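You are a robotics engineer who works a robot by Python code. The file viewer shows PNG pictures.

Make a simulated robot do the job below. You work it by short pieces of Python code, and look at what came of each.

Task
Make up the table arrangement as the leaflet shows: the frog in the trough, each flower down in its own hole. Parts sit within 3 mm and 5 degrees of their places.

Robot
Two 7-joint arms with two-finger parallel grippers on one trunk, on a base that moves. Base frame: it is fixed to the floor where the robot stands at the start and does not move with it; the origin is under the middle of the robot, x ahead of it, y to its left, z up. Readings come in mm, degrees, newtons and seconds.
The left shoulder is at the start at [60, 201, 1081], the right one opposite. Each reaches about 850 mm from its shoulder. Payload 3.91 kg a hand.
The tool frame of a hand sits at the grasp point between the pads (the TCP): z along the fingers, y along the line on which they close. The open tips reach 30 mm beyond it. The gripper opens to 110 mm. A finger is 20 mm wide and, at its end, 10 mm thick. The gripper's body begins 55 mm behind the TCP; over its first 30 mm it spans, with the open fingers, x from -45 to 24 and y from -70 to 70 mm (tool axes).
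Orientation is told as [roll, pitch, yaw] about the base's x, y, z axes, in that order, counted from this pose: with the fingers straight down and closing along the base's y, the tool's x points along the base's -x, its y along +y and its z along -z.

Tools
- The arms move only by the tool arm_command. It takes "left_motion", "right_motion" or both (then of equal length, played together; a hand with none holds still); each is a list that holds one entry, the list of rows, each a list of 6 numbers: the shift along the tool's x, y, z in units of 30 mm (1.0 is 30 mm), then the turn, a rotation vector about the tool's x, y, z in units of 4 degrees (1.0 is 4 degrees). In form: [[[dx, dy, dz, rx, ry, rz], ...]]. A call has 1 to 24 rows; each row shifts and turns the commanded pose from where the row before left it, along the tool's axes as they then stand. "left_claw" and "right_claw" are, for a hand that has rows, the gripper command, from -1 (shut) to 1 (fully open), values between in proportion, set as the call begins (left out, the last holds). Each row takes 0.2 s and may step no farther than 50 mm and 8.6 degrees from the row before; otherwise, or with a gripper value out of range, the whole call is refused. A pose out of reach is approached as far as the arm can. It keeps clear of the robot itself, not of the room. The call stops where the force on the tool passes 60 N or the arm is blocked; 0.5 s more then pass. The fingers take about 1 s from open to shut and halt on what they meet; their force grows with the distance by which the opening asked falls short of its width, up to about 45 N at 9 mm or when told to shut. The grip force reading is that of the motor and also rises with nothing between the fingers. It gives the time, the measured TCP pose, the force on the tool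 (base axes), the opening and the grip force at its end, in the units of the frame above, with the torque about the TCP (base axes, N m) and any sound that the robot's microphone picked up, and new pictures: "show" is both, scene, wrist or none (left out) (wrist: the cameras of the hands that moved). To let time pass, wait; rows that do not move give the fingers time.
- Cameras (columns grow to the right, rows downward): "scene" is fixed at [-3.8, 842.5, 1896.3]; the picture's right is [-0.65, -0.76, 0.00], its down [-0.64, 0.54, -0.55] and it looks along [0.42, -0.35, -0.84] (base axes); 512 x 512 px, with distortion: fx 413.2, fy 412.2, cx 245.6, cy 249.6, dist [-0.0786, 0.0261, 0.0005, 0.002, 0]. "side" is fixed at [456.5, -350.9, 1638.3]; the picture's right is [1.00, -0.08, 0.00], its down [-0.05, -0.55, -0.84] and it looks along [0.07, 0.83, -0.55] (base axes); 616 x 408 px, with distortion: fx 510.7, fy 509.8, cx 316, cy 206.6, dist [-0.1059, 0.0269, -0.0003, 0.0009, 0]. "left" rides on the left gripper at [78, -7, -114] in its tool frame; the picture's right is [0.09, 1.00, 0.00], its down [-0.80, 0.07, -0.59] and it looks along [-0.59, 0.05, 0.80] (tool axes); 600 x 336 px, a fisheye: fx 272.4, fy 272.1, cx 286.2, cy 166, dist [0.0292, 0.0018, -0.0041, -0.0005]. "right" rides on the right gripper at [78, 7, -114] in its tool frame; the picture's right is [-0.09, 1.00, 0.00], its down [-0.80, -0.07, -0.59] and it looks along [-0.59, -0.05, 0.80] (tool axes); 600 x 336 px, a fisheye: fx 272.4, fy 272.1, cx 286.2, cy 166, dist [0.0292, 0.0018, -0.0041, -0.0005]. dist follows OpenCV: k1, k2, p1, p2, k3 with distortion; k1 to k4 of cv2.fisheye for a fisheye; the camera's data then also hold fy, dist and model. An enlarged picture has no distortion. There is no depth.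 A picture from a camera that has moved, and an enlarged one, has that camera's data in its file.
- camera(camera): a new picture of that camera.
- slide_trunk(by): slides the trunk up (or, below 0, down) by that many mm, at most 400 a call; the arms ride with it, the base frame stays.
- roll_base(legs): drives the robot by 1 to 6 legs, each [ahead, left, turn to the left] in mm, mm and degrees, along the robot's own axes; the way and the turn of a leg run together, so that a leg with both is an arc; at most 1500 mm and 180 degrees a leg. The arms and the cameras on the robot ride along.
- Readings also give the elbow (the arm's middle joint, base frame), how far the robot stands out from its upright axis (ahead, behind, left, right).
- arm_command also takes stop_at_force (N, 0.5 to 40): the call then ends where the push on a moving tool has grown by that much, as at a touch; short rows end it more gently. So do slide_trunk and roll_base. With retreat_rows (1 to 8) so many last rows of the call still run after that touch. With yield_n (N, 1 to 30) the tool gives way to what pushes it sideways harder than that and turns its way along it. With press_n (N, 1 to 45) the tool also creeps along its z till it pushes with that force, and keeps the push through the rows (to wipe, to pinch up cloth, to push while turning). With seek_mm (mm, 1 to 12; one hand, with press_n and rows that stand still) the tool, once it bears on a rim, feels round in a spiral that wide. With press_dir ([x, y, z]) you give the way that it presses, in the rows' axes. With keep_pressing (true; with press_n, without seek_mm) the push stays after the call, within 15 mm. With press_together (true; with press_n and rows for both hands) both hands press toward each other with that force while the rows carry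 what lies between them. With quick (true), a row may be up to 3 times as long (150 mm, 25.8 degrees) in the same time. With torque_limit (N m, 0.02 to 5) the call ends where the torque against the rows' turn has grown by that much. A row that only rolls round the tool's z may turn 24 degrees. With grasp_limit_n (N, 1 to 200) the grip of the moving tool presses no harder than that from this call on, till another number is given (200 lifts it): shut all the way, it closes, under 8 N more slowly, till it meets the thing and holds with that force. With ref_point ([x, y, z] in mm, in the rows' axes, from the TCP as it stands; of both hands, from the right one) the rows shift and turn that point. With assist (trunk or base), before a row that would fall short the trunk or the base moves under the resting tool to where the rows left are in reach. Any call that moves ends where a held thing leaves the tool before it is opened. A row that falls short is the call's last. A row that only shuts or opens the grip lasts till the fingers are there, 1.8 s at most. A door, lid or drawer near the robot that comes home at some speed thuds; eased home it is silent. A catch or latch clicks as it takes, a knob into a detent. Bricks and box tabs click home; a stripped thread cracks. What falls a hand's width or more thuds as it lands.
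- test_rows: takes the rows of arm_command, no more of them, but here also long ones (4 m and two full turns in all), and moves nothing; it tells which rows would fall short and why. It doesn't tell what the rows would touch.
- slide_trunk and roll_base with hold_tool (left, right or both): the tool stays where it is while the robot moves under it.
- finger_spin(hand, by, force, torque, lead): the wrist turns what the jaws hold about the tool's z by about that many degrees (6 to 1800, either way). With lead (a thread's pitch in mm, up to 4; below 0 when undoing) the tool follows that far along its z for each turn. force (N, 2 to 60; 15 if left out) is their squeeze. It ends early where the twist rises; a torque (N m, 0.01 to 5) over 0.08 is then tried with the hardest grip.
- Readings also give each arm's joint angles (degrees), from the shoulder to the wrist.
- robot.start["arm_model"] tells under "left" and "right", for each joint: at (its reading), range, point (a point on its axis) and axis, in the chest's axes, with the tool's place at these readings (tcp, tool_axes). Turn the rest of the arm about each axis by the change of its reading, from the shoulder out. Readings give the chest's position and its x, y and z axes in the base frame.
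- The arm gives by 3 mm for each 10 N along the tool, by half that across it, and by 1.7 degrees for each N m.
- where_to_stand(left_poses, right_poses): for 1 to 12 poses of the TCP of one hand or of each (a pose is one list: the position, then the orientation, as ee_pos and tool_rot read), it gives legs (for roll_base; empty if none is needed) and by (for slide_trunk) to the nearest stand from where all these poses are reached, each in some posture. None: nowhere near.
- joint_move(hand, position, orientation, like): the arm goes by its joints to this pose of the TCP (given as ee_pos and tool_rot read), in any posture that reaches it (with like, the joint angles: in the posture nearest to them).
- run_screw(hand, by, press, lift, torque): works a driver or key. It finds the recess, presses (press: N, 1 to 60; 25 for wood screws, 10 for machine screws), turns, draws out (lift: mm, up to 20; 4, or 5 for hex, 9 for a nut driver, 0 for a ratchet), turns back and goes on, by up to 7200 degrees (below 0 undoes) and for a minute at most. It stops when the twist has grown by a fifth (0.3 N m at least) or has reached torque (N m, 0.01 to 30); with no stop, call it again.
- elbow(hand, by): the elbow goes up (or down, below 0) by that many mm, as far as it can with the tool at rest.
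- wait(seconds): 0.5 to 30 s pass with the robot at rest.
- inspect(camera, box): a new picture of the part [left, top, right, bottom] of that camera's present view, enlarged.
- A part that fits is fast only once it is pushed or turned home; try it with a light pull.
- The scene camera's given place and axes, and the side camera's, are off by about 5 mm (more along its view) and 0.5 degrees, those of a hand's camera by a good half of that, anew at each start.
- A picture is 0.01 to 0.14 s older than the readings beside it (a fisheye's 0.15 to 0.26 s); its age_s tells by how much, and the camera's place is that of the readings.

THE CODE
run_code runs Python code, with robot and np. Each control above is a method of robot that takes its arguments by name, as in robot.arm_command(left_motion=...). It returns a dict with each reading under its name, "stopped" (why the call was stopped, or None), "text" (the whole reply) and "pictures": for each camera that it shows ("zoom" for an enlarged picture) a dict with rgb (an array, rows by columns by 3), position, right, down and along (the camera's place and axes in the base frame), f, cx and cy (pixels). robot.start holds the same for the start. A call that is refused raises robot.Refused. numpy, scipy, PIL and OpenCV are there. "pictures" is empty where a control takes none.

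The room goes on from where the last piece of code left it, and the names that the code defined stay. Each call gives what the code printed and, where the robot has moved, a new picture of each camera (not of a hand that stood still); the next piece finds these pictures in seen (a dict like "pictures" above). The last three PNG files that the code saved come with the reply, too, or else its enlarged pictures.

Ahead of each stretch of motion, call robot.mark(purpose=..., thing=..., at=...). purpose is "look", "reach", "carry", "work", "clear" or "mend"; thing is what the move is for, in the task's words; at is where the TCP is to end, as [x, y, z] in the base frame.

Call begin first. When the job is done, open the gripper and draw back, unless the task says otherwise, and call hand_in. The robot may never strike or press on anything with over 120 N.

Request:
begin()

```text
The code runs in /workdir/runs/start0.
t: 0.0
left_ee_pos: [285.4, 342.4, 1301.6]
left_tool_rot: [0.0, -0.1, -0.1]
left_force: [-0.1, -0.4, 0.3]
left_moment: [-0.01, -0.01, 0.0]
left_opening: 110.1
left_grasp_force: 0.1
left_joint angles: [23.8, -12.0, 19.7, 79.2, -17.0, 109.7, -10.6]
left_elbow: [-5.7, 289.5, 1402.5]
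right_ee_pos: [308.2, 3.1, 1283.4]
right_tool_rot: [0.0, 0.2, 0.0]
right_force: [-0.6, 0.3, 0.0]
right_moment: [0.03, 0.0, 0.04]
right_opening: 109.9
right_grasp_force: 0.1
right_joint angles: [-51.7, 17.6, 2.2, 74.1, -12.7, 104.4, 52.4]
right_elbow: [123.1, -237.8, 1411.9]
trunk travel left (down, up): [-525.0, 65.0]
robot x, y, heading: [1.7, -0.1, 0.1]
stands out: [361.0, 287.0, 413.0, 313.0]
chest position: [2.0, -0.3, 1080.7]
chest axes: [[1.0, 0.0, -0.0008], [0.0, 1.0, -0.0007], [0.0008, 0.0007, 1.0]]
at 0 s; pictures: scene, right, left, side
```

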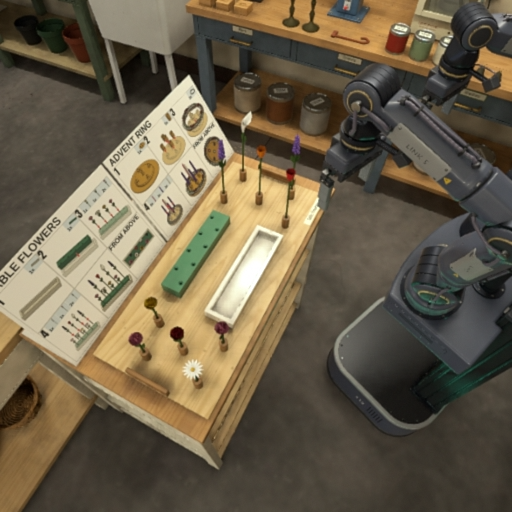

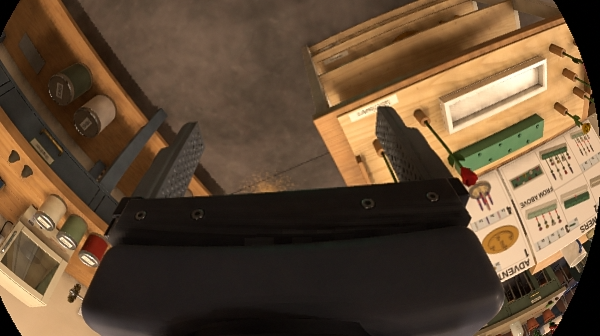

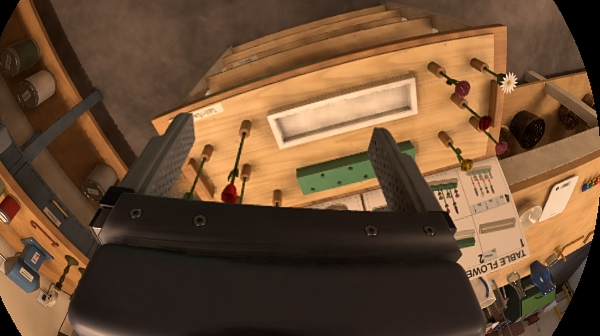

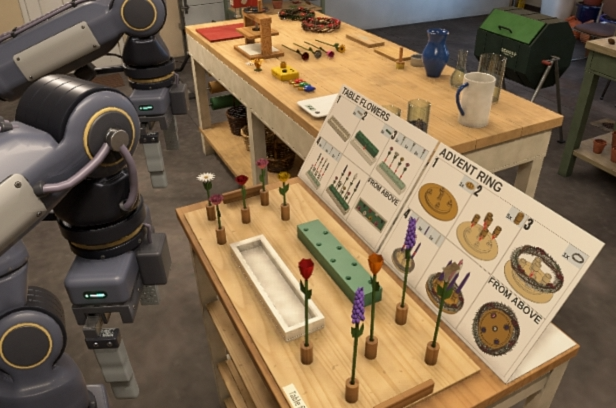

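```python
import json
print(robot.start.keys())
for k,v in robot.start['pictures'].items():
    print(k,{a:(b if a!='rgb' else b.shape) for a,b in v.items()})
print(json.dumps(robot.start['arm_model']))
z=robot.inspect(camera='side',box=[290,80,450,260])
print({a:(b if a!='rgb' else b.shape) for a,b in z['pictures']['zoom'].items()})
z=robot.inspect(camera='scene',box=[0,160,180,370])
```

```text
dict_keys(['stopped', 'text', 't', 'left_ee_pos', 'left_tool_rot', 'left_force', 'left_moment', 'left_opening', 'left_grasp_force', 'left_joint angles', 'left_elbow', 'right_ee_pos', 'right_tool_rot', 'right_force', 'right_moment', 'right_opening', 'right_grasp_force', 'right_joint angles', 'right_elbow', 'trunk travel left (down, up)', 'robot x, y, heading', 'stands out', 'chest position', 'chest axes', 'pictures', 'arm_model'])
scene {'position': array([  -3.8,  842.5, 1896.3]), 'right': array([-0.6464, -0.763 ,  0.    ]), 'down': array([-0.6392,  0.5415, -0.5461]), 'along': array([ 0.4167, -0.353 , -0.8377]), 'f': 413.2, 'cx': 245.6, 'cy': 249.6, 'fy': 412.2, 'dist': array([-0.0786,  0.0261,  0.0005,  0.002 ,  0.    ]), 'model': 'radial', 'age_s': 0.028, 'rgb': (512, 512, 3)}
right {'position': array([ 231.8,   11.9, 1397.1]), 'right': array([ 8.750e-02,  9.961e-01, -1.000e-04]), 'down': array([ 0.8018, -0.0703,  0.5935]), 'along': array([ 0.5913, -0.052 , -0.8048]), 'f': 272.4, 'cx': 286.2, 'cy': 166.0, 'fy': 272.1, 'dist': array([ 0.0292,  0.0018, -0.0041, -0.0005]), 'model': 'fisheye', 'age_s': 0.224, 'rgb': (336, 600, 3)}
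left {'position': array([ 208.8,  337.2, 1414.4]), 'right': array([-0.0874,  0.9962, -0.    ]), 'down': array([0.802 , 0.0703, 0.5932]), 'along': array([ 0.5909,  0.0518, -0.805 ]), 'f': 272.4, 'cx': 286.2, 'cy': 166.0, 'fy': 272.1, 'dist': array([ 0.0292,  0.0018, -0.0041, -0.0005]), 'model': 'fisheye', 'age_s': 0.23, 'rgb': (336, 600, 3)}
side {'position': array([ 456.5, -350.9, 1638.3]), 'right': array([ 0.9965, -0.0841,  0.    ]), 'down': array([-0.0462, -0.5467, -0.836 ]), 'along': array([ 0.0703,  0.8331, -0.5487]), 'f': 510.7, 'cx': 316.0, 'cy': 206.6, 'fy': 509.8, 'dist': array([-0.1059,  0.0269, -0.0003,  0.0009,  0.    ]), 'model': 'radial', 'age_s': 0.024, 'rgb': (408, 616, 3)}
{"left": {"at": [23.8, -12.05, 19.67, 79.22, -16.98, 109.7, -10.58], "range": [[-129.0, 129.0], [-84.0, 118.0], [-147.0, 147.0], [2.0, 152.0], [-164.0, 164.0], [-115.0, 115.0], [-172.0, 172.0]], "point": [[59.2, 145.6, -150.8], [59.1, 200.7, 0.4], [39.6, 226.6, 96.5], [-5.7, 287.1, 320.7], [86.6, 304.3, 354.4], [282.9, 340.9, 426.2], [283.0, 341.0, 356.2]], "axis": [[-0.0008, 0.3423, 0.9396], [-0.4033, 0.8597, -0.3135], [0.1918, -0.2556, -0.9476], [-0.0786, 0.9584, -0.2744], [-0.9252, -0.1726, -0.338], [-0.1836, 0.983, 0.0005], [-0.0009, -0.0007, 1.0]], "slides": [false, false, false, false, false, false, false], "tcp": [283.1, 341.1, 221.2], "tool_axes": [[-1.0, 0.0, -0.0009], [0.0, 1.0, 0.0007], [0.0009, 0.0007, -1.0]]}, "right": {"at": [-51.66, 17.64, 2.21, 74.07, -12.72, 104.4, 52.43], "range": [[-129.0, 129.0], [-84.0, 118.0], [-147.0, 147.0], [2.0, 152.0], [-164.0, 164.0], [-115.0, 115.0], [-172.0, 172.0]], "point": [[59.2, -146.8, -151.0], [59.1, -202.1, 0.1], [78.1, -212.7, 99.2], [122.3, -237.4, 330.3], [181.3, -160.7, 355.2], [306.6, 2.1, 408.2], [306.6, 2.2, 338.2]], "axis":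 [[0.0008, 0.3435, -0.9392], [-0.7845, 0.5826, 0.2125], [0.1871, -0.1042, 0.9768], [-0.8067, 0.5512, 0.2134], [0.5905, 0.7675, 0.2497], [-0.7926, 0.6097, 0.0001], [0.0006, 0.001, -1.0]], "slides": [false, false, false, false, false, false, false], "tcp": [306.7, 2.3, 203.2], "tool_axes": [[-1.0, 0.0, -0.0006], [0.0, 1.0, 0.001], [0.0006, 0.001, -1.0]]}}
{'position': array([ 456.5, -350.9, 1638.3]), 'right': array([ 0.9965, -0.0841,  0.    ]), 'down': array([-0.0462, -0.5467, -0.836 ]), 'along': array([ 0.0703,  0.8331, -0.5487]), 'f': 1149.9, 'cx': 184.5, 'cy': 289.1, 'age_s': 0.024, 'rgb': (411, 616, 3)}
at 0 s; pictures: 002_zoom.png, 003_zoom.png
```

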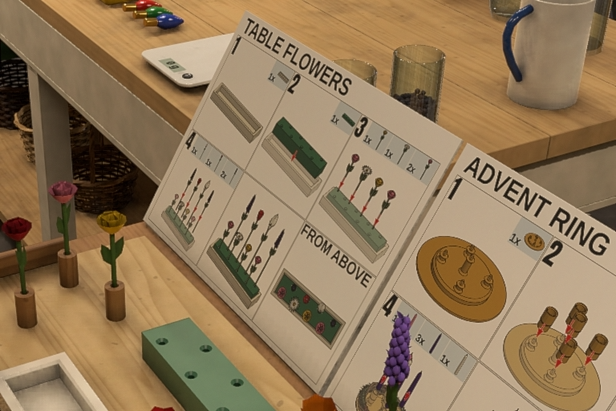

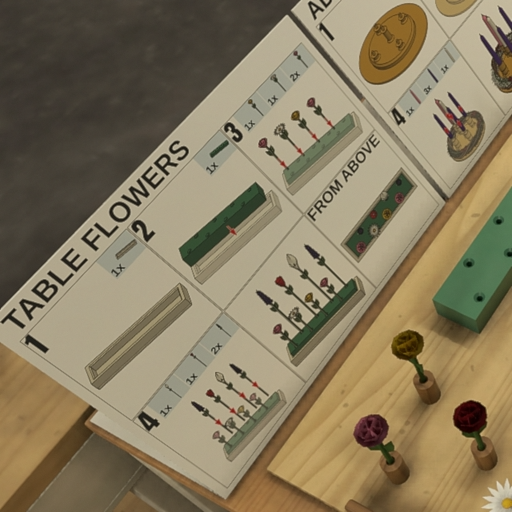

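```python
from PIL import Image
import cv2
def zoom(cam,box,name=None,scale=1):
    z=robot.inspect(camera=cam,box=list(box))['pictures']['zoom']
    if name:
        im=Image.fromarray(z['rgb'])
        if scale!=1: im=im.resize((int(im.width*scale),int(im.height*scale)),Image.LANCZOS)
        im.save(name)
    return z
z1=zoom('scene',[105,210,170,275],'a.png',2)
z2=zoom('scene',[70,170,140,240],'b.png',2)
z3=zoom('scene',[75,245,145,315],'c.png',2)
```

```text
at 0 s; pictures: a.png, b.png, c.png
```

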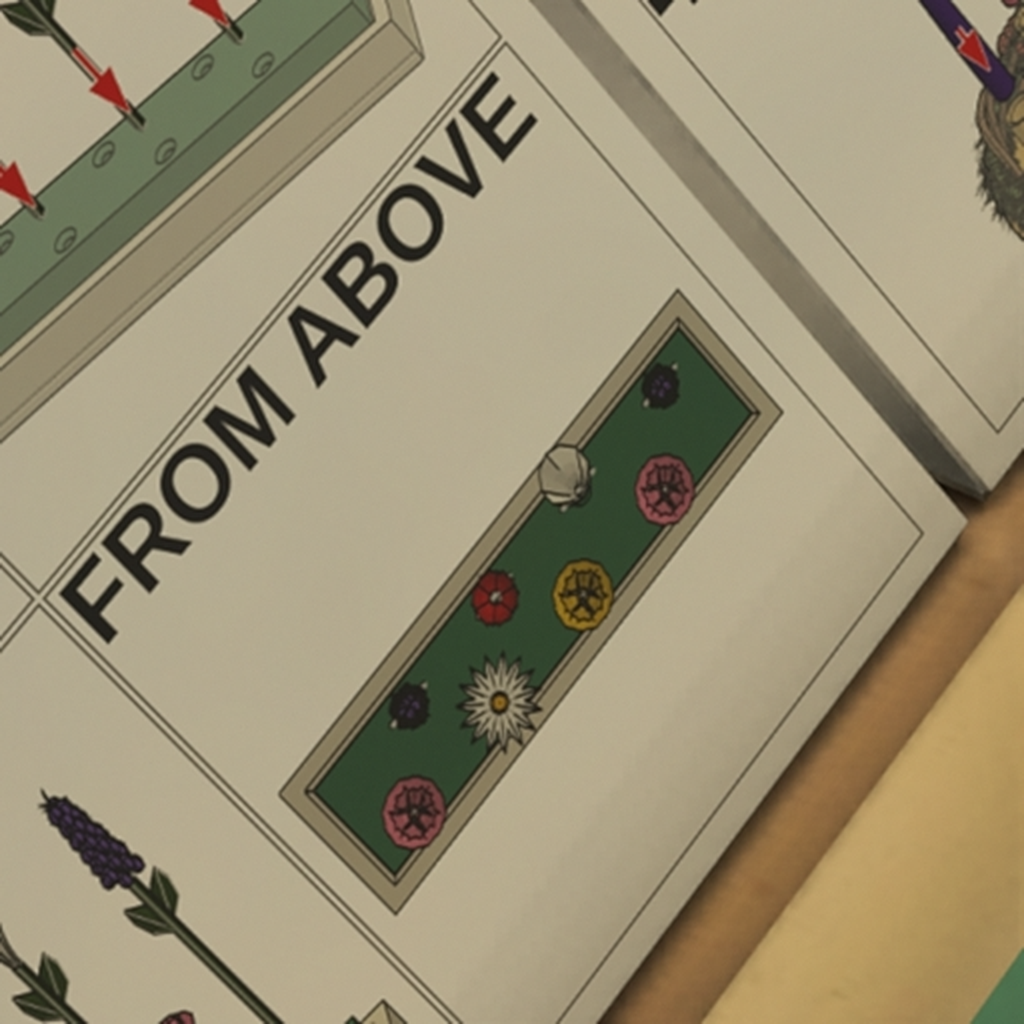

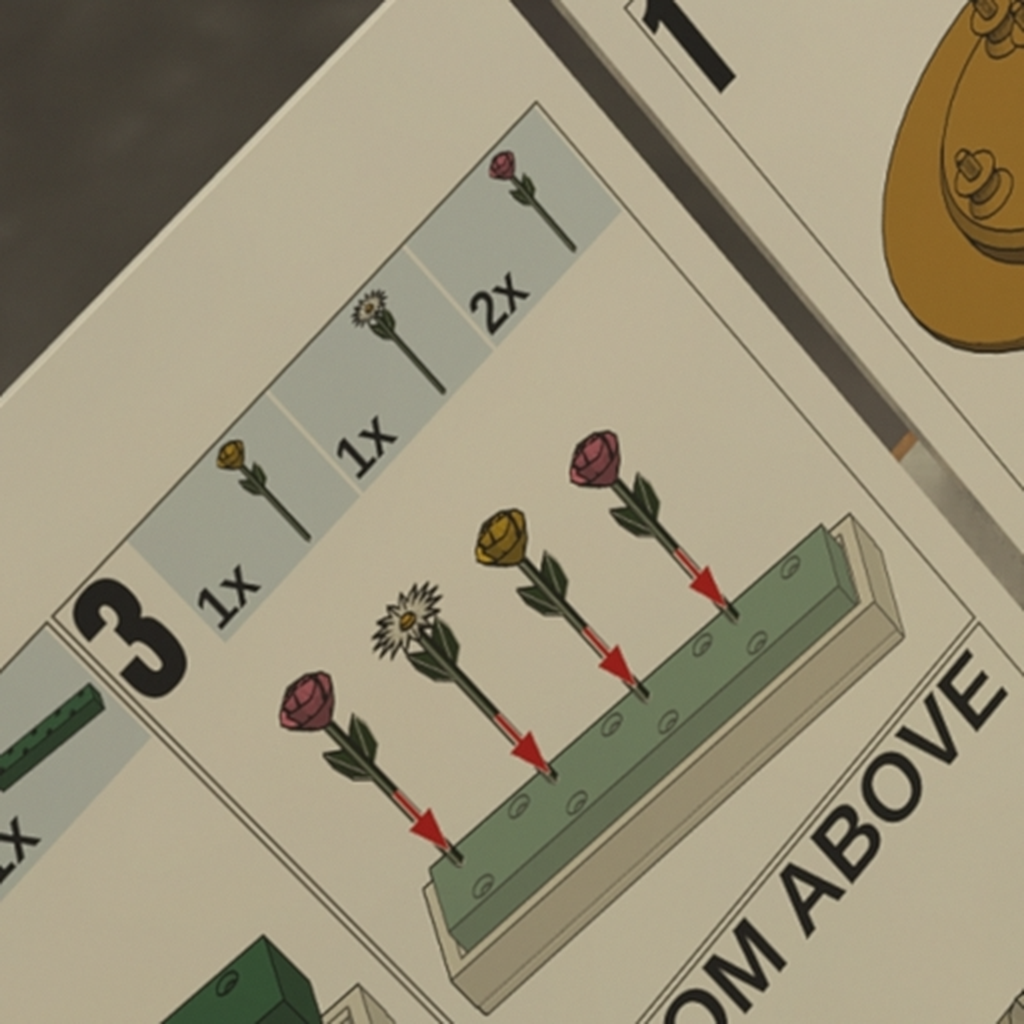

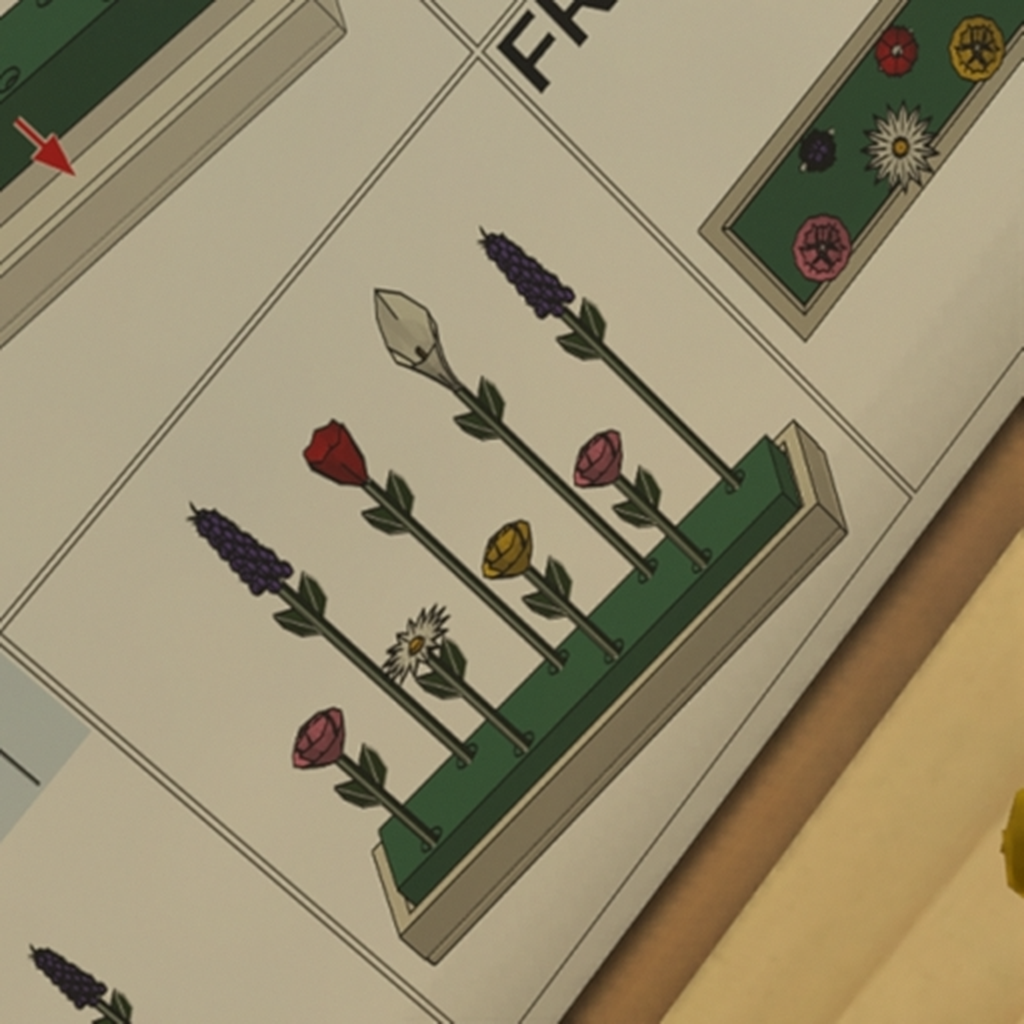

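```python
z1=zoom('scene',[35,285,115,365],'a.png',2)
z2=zoom('scene',[45,210,115,290],'b.png',2)
z3=zoom('scene',[0,255,75,330],'c.png',2)
```

```text
at 0 s; pictures: a.png, b.png, c.png
```

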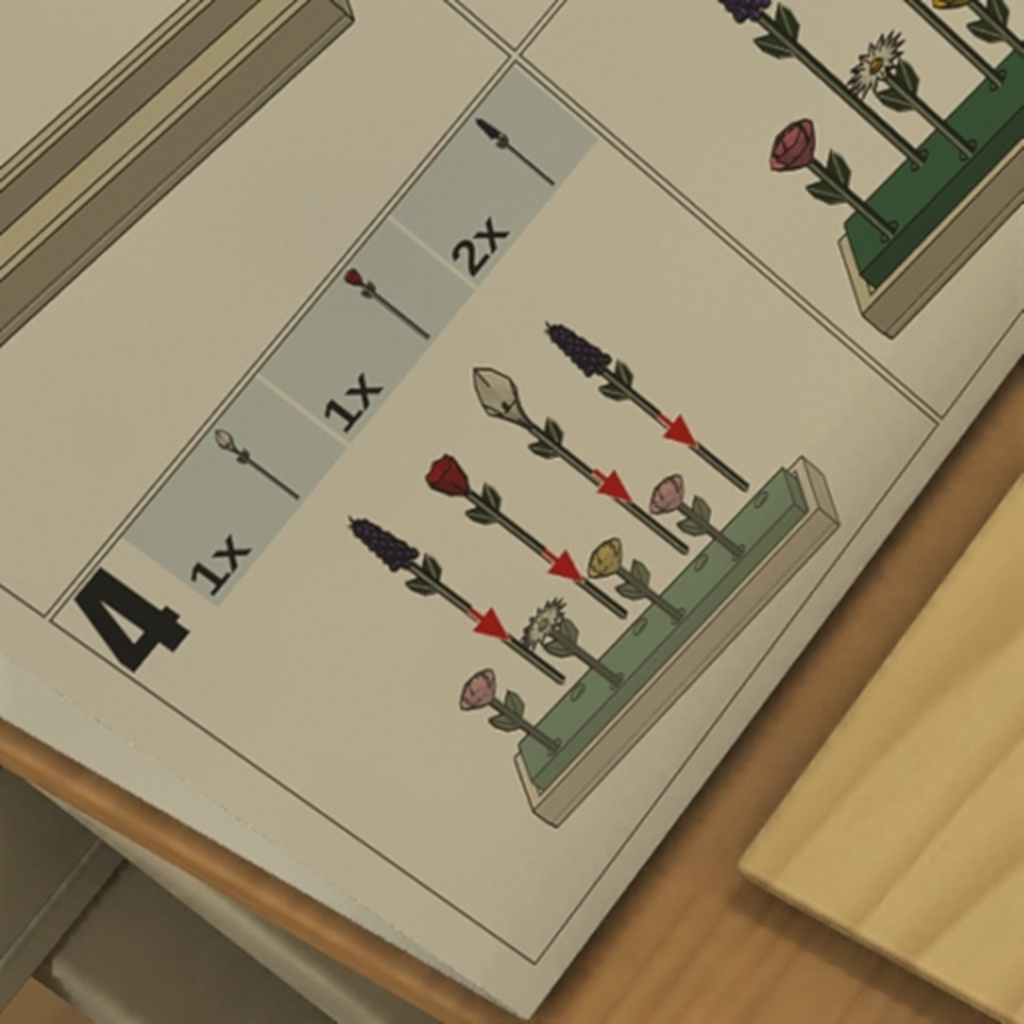

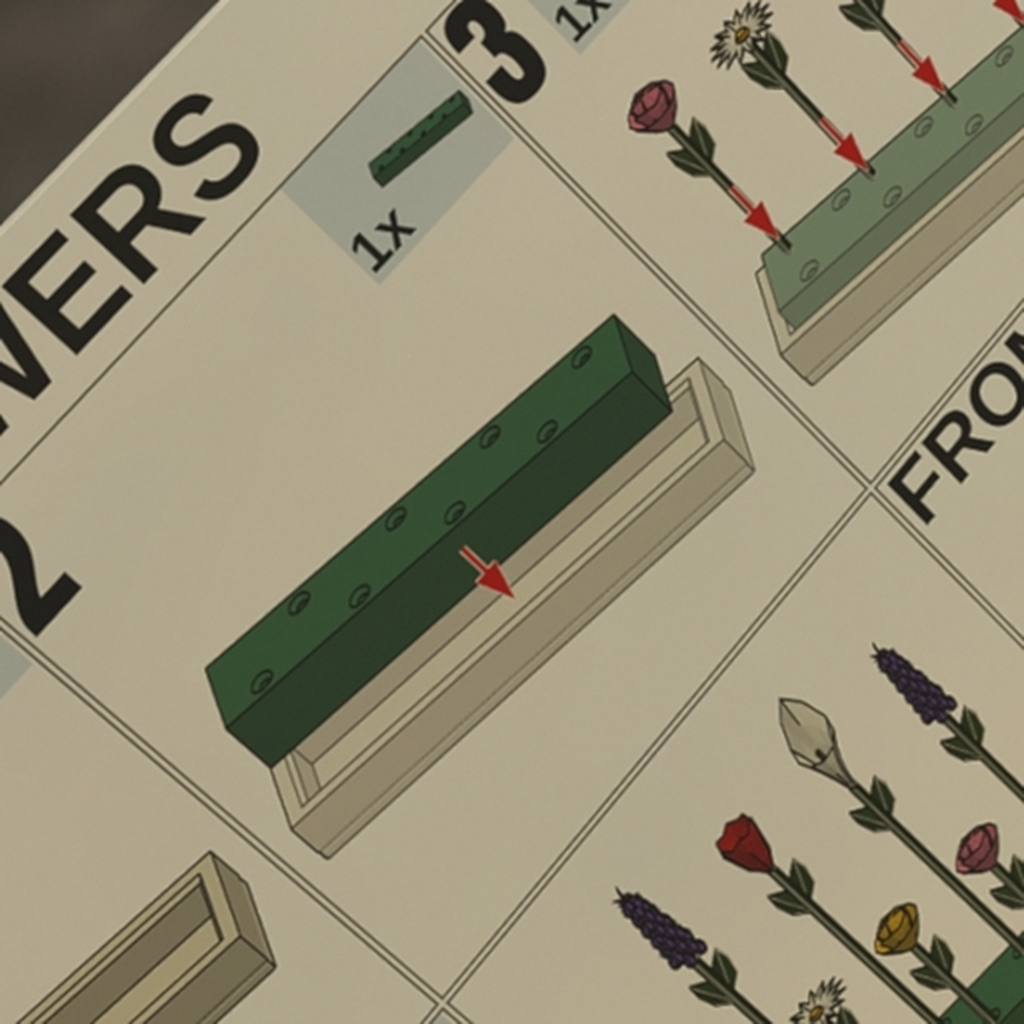

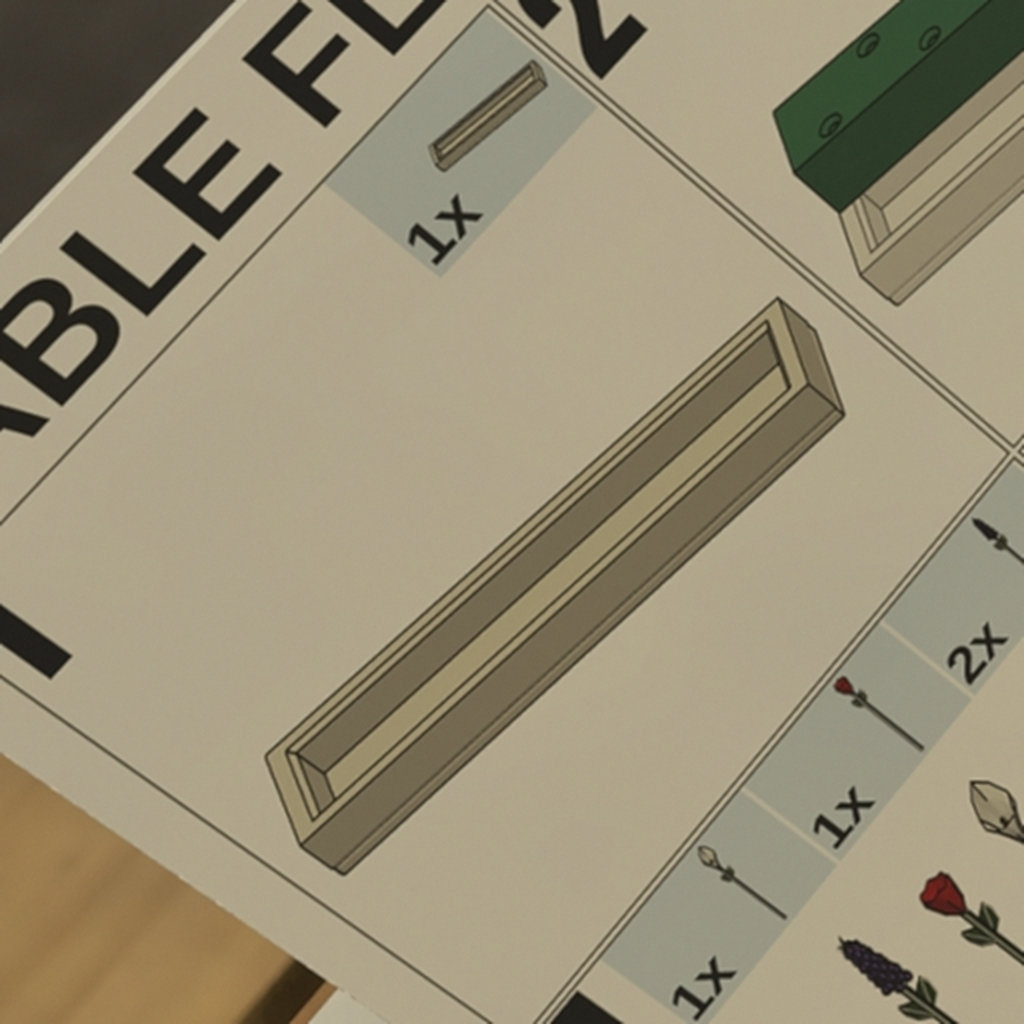

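```python
z1=zoom('scene',[115,280,245,410],'a.png',2)
z2=zoom('scene',[200,100,335,235],'b.png',2)
z3=zoom('scene',[155,200,290,335],'c.png',2)
```

```text
at 0 s; pictures: a.png, b.png, c.png
```

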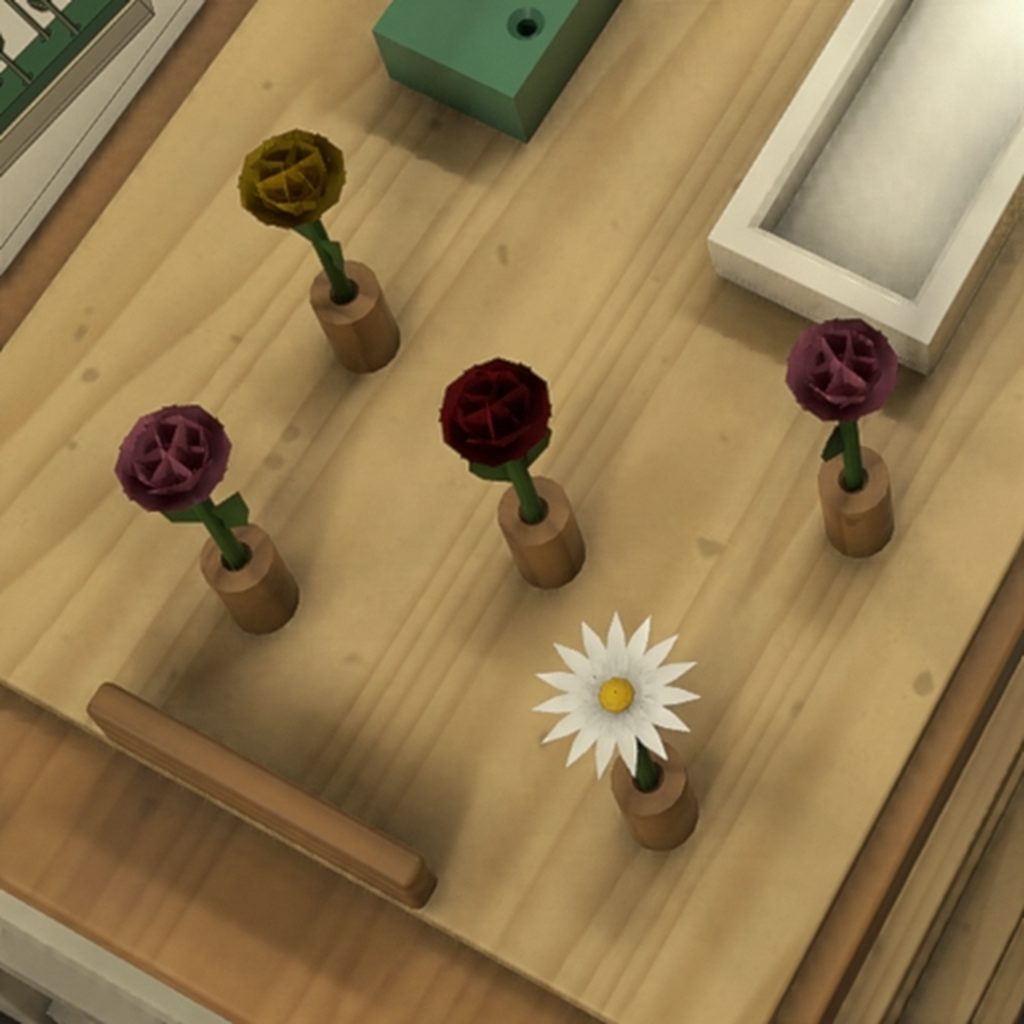

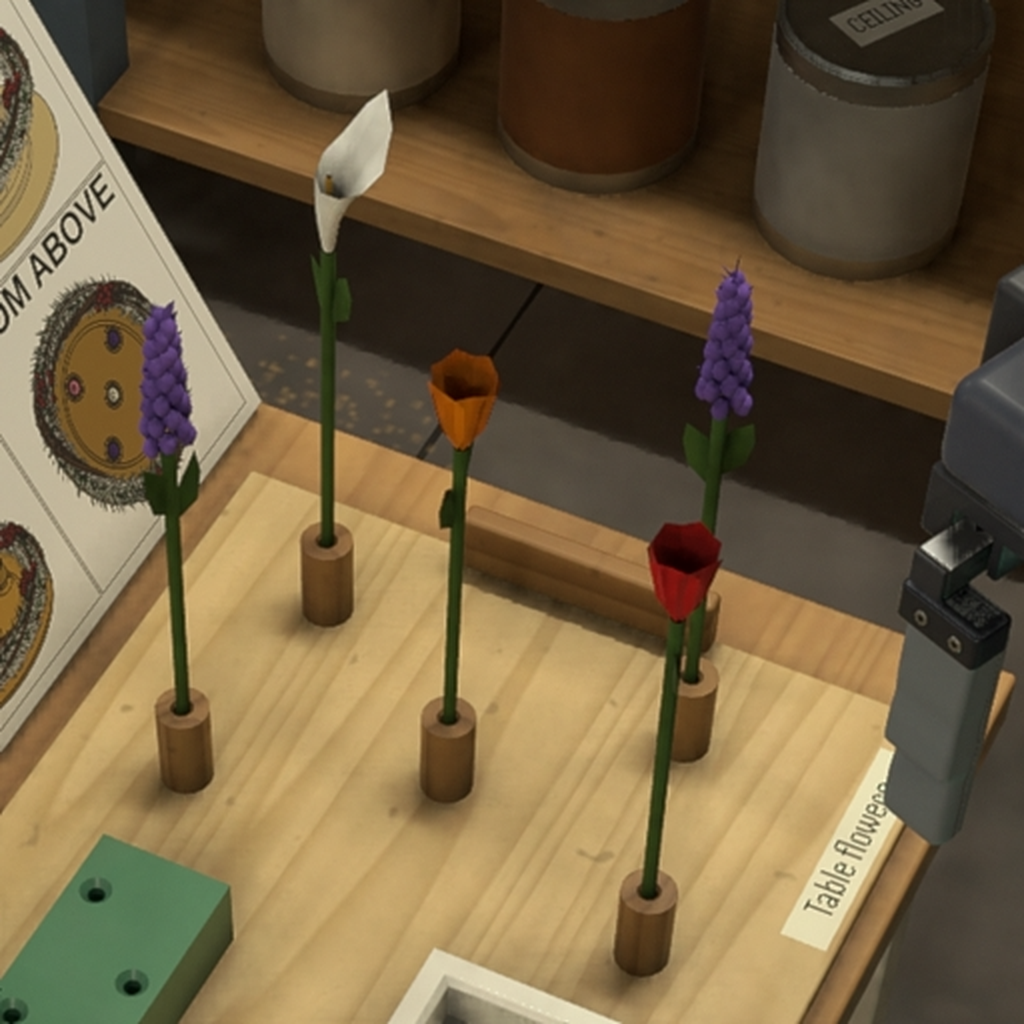

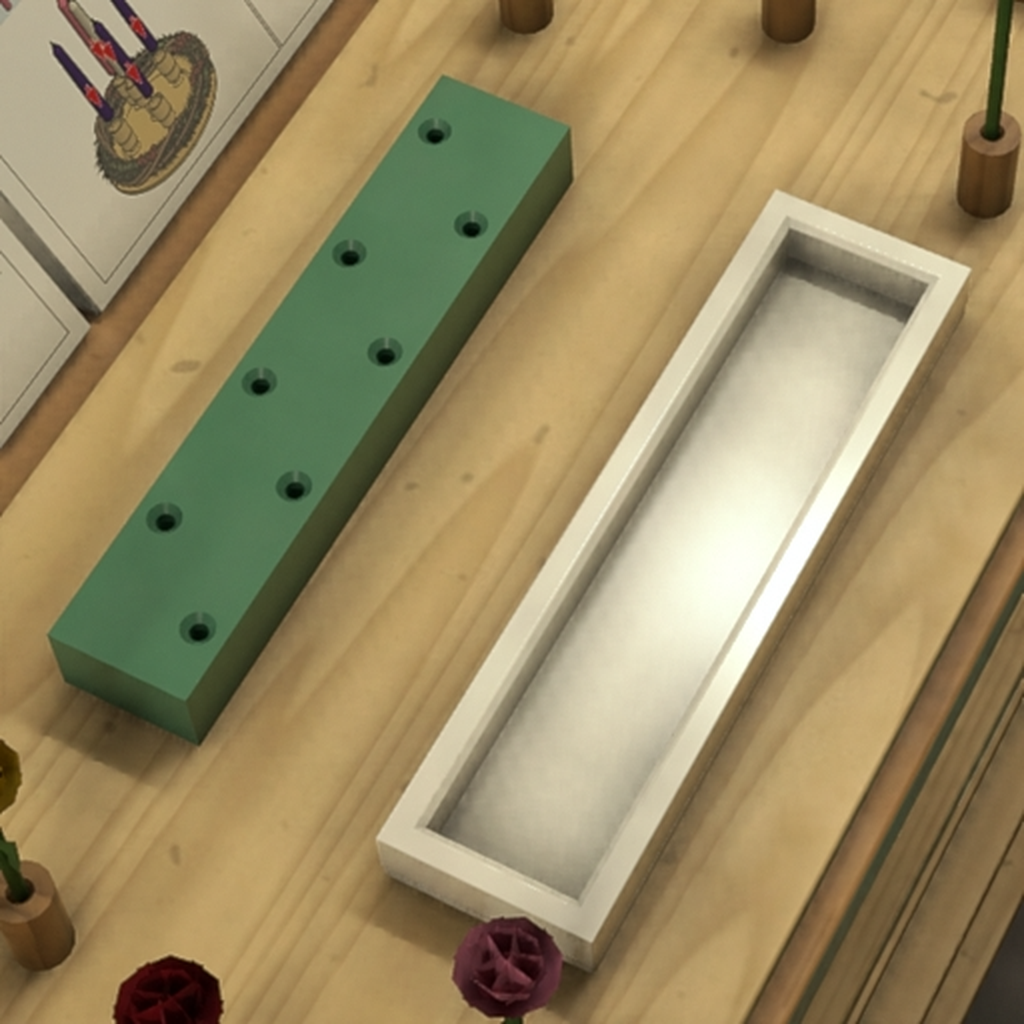

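```python
s1=zoom('side',[170,150,320,250],'a.png',2)
s2=zoom('side',[220,205,430,345],'b.png',2)
s3=zoom('side',[250,210,540,408],'c.png',2)
```

```text
at 0 s; pictures: a.png, b.png, c.png
```

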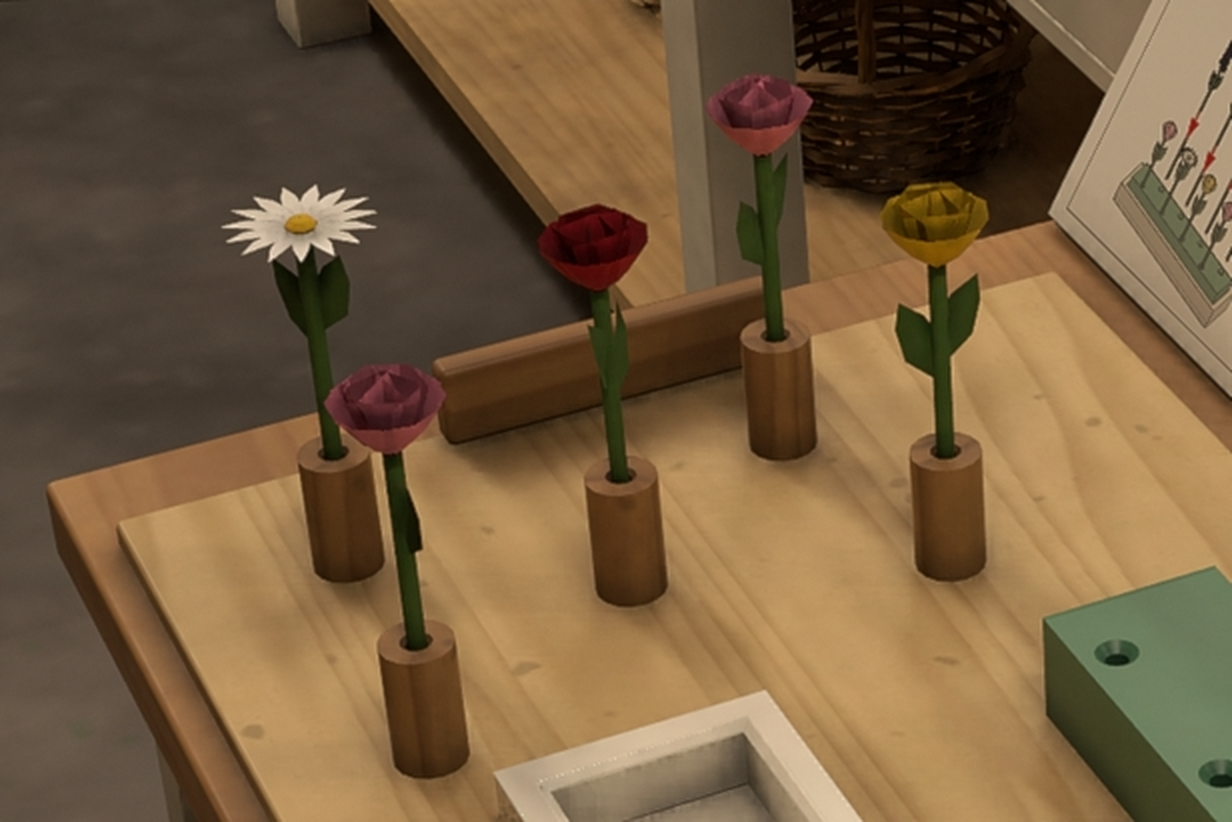

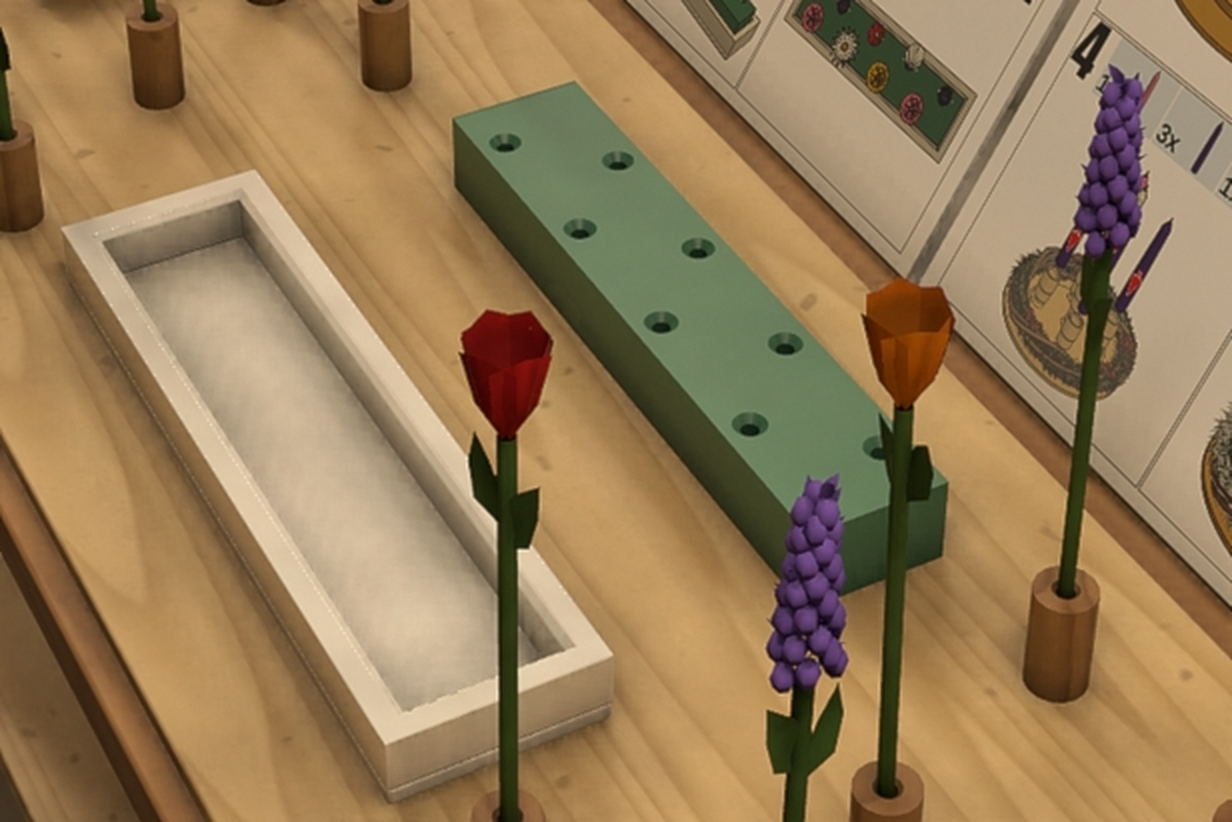

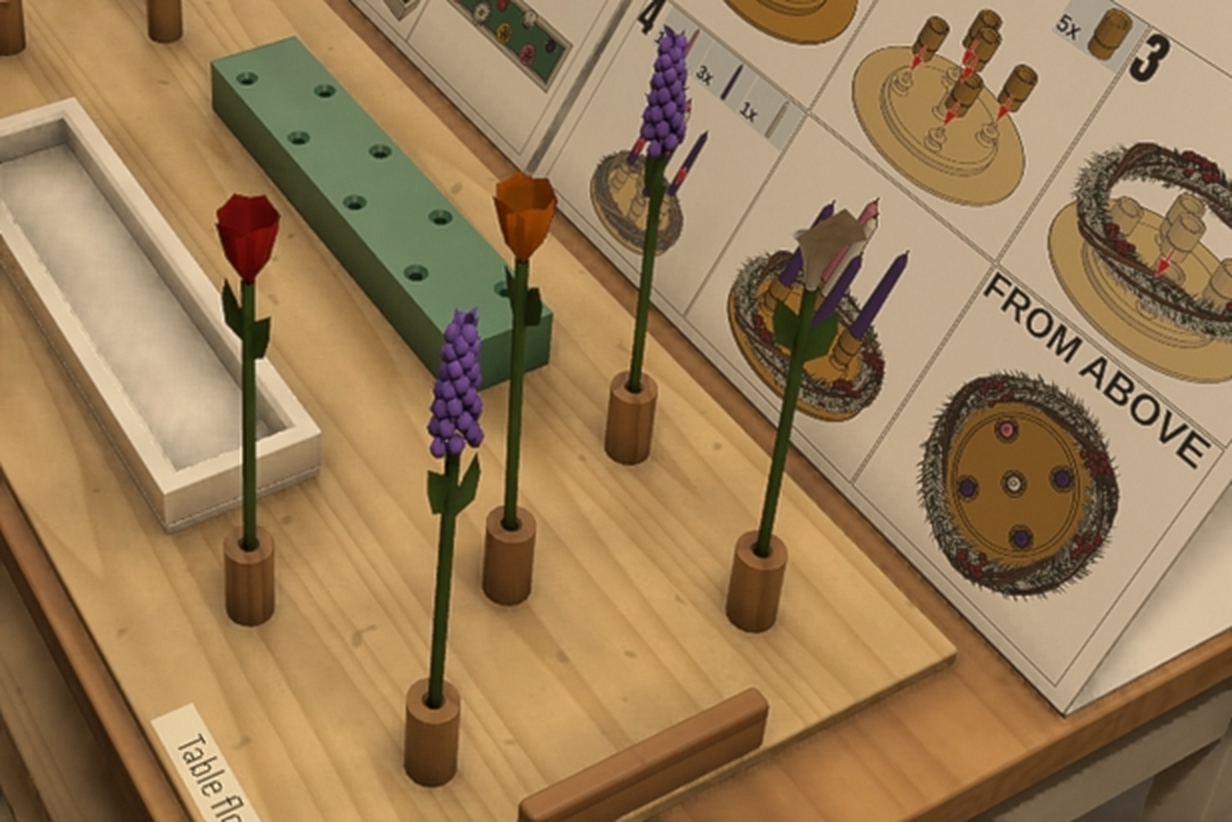

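```python
from scipy.spatial.transform import Rotation as Rot
from scipy.optimize import least_squares
np.set_printoptions(precision=1,suppress=True,linewidth=150)
def ray(c,uv,s=1):
    u=(uv[0]+0.5)/s-0.5; v=(uv[1]+0.5)/s-0.5
    fy=c.get('fy',c['f'])
    x=(u-c['cx'])/c['f']; y=(v-c['cy'])/fy
    if c.get('model')=='fisheye':
        K=np.array([[c['f'],0,c['cx']],[0,fy,c['cy']],[0,0,1.]])
        x,y=cv2.fisheye.undistortPoints(np.array([[[u,v]]],float),K,np.array(c['dist'],float))[0,0]
    elif c.get('model')=='radial':
        K=np.array([[c['f'],0,c['cx']],[0,fy,c['cy']],[0,0,1.]])
        x,y=cv2.undistortPoints(np.array([[[u,v]]],float),K,np.array(c['dist'],float))[0,0]
    d=np.array(c['right'])*x+np.array(c['down'])*y+np.array(c['along'])
    return np.array(c['position'],float),d/np.linalg.norm(d)
def proj(c,P,s=1):
    P=np.atleast_2d(P)-np.array(c['position'])
    X=np.stack([P@np.array(c['right']),P@np.array(c['down']),P@np.array(c['along'])],1)
    fy=c.get('fy',c['f'])
    K=np.array([[c['f'],0,c['cx']],[0,fy,c['cy']],[0,0,1.]])
    if c.get('model')=='fisheye':
        uv=cv2.fisheye.projectPoints(X[None].astype(float),np.zeros(3),np.zeros(3),K,np.array(c['dist'],float))[0][0]
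    elif c.get('model')=='radial':
        uv=cv2.projectPoints(X.astype(float),np.zeros(3),np.zeros(3),K,np.array(c['dist'],float))[0][:,0]
    else:
        uv=np.stack([X[:,0]/X[:,2]*c['f']+c['cx'],X[:,1]/X[:,2]*fy+c['cy']],1)
    return (uv+0.5)*s-0.5
def tri(rays):
    A=np.zeros((3,3));b=np.zeros(3)
    for o,d in rays:
        M=np.eye(3)-np.outer(d,d);A+=M;b+=M@o
    P=np.linalg.solve(A,b)
    return P,[float(np.linalg.norm(np.cross(P-o,d))) for o,d in rays]
def onz(r,z):
    o,d=r; return o+d*(z-o[2])/d[2]
obs={
'fFL':[(z3,(187,701)),(s2,(453,119))],
'fBL':[(z3,(48,636)),(s2,(576,81))],
'fBR':[(z3,(443,75)),(s2,(947,483))],
'fFLb':[(z3,(199,745)),(s2,(455,186))],
'hF1':[(z3,(198,627)),(s2,(505,142))],
'hF2':[(z3,(294,485)),(s2,(580,228))],
'hF3':[(z3,(385,351)),(s2,(661,321))],
'hF4':[(z3,(471,224)),(s2,(750,424))],
'hB1':[(z3,(164,517)),(s2,(618,160))],
'hB2':[(z3,(259,381)),(s2,(698,248))],
'hB3':[(z3,(349,252)),(s2,(785,343))],
'tFL':[(z3,(593,941)),(s2,(63,228))],
'tBL':[(z3,(376,842)),(s2,(256,170))],
'tBR':[(z3,(778,190)),(s2,(613,655))],
'tFR':[(z3,(970,270)),(s2,(386,745))],
'tFRb':[(z3,(965,312)),(s2,(392,802))],
'pinkA':[(z1,(854,480)),(s1,(416,641))],
'daisy':[(z1,(649,783)),(s1,(334,454))],
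'redrose':[(z1,(533,512)),(s1,(621,475))],
'pinkB':[(z1,(236,559)),(s1,(776,335))],
'yellow':[(z1,(344,291)),(s1,(945,452))],
'daisyC':[(z1,(616,694)),(s1,(301,223))],
'redtul':[(z2,(649,892)),(s3,(249,543))],
'lavA':[(z2,(692,679)),(s3,(433,701))],
'orange':[(z2,(449,718)),(s3,(510,524))],
'lavB':[(z2,(183,709)),(s3,(633,387))],
'calla':[(z2,(327,542)),(s3,(761,551))],
}
P0={}
for k,v in obs.items():
    P,e=tri([ray(c,uv,2) for c,uv in v]);P0[k]=P;print(k,P,np.array(e))
```

```text
fFL [493.  654.5 922.7] [2.3 2.3]
fBL [546.3 677.3 922.9] [2.6 2.6]
fBR [655.1 415.1 924.6] [2.4 2.4]
fFLb [493.2 654.7 887.8] [2.2 2.2]
hF1 [513.6 634.7 924. ] [2.1 2.1]
hF2 [539.1 573.8 924.3] [2.2 2.2]
hF3 [564.4 512.9 924.8] [2.3 2.3]
hF4 [589.9 451.9 924.8] [2.4 2.4]
hB1 [558.7 617.8 924.2] [2.1 2.1]
hB2 [584.1 556.9 924.5] [2.1 2.1]
hB3 [609.4 495.9 925. ] [2.2 2.2]
tFL [333.6 601.5 916.5] [2.5 2.5]
tBL [410.4 635.1 915.6] [2.6 2.6]
tBR [529.4 347.9 918.8] [2.9 2.9]
tFR [453.  316.2 917.5] [2.6 2.6]
tFRb [453.3 316.6 889.7] [3.4 3.4]
pinkA [308.9 652.  927.9] [2.1 2.1]
daisy [275.2 758.4 925.9] [2.4 2.4]
redrose [366.1 735.9 927.8] [2. 2.]
pinkB [414.1 815.8 927.5] [2. 2.]
yellow [467.3 739.5 928.5] [1.6 1.6]
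daisyC [ 275.9  757.8 1010.3] [1.3 1.3]
redtul [489.3 271.9 930.8] [2.8 2.8]
lavA [559.  181.9 930.7] [3. 3.]
orange [607.5 272.7 931.1] [2.5 2.5]
lavB [682.  352.8 931.3] [2.7 2.7]
calla [715.5 247.4 931.4] [2.8 2.8]
at 0 s; pictures: none, as the robot has not moved
```

```python
g1=zoom('side',[20,200,220,408],'a.png',2)
g2=zoom('side',[80,50,230,200],'b.png',2)
g3=zoom('scene',[300,90,420,220],'c.png',2)
```

```text
at 0 s; pictures: a.png, b.png, c.png
```

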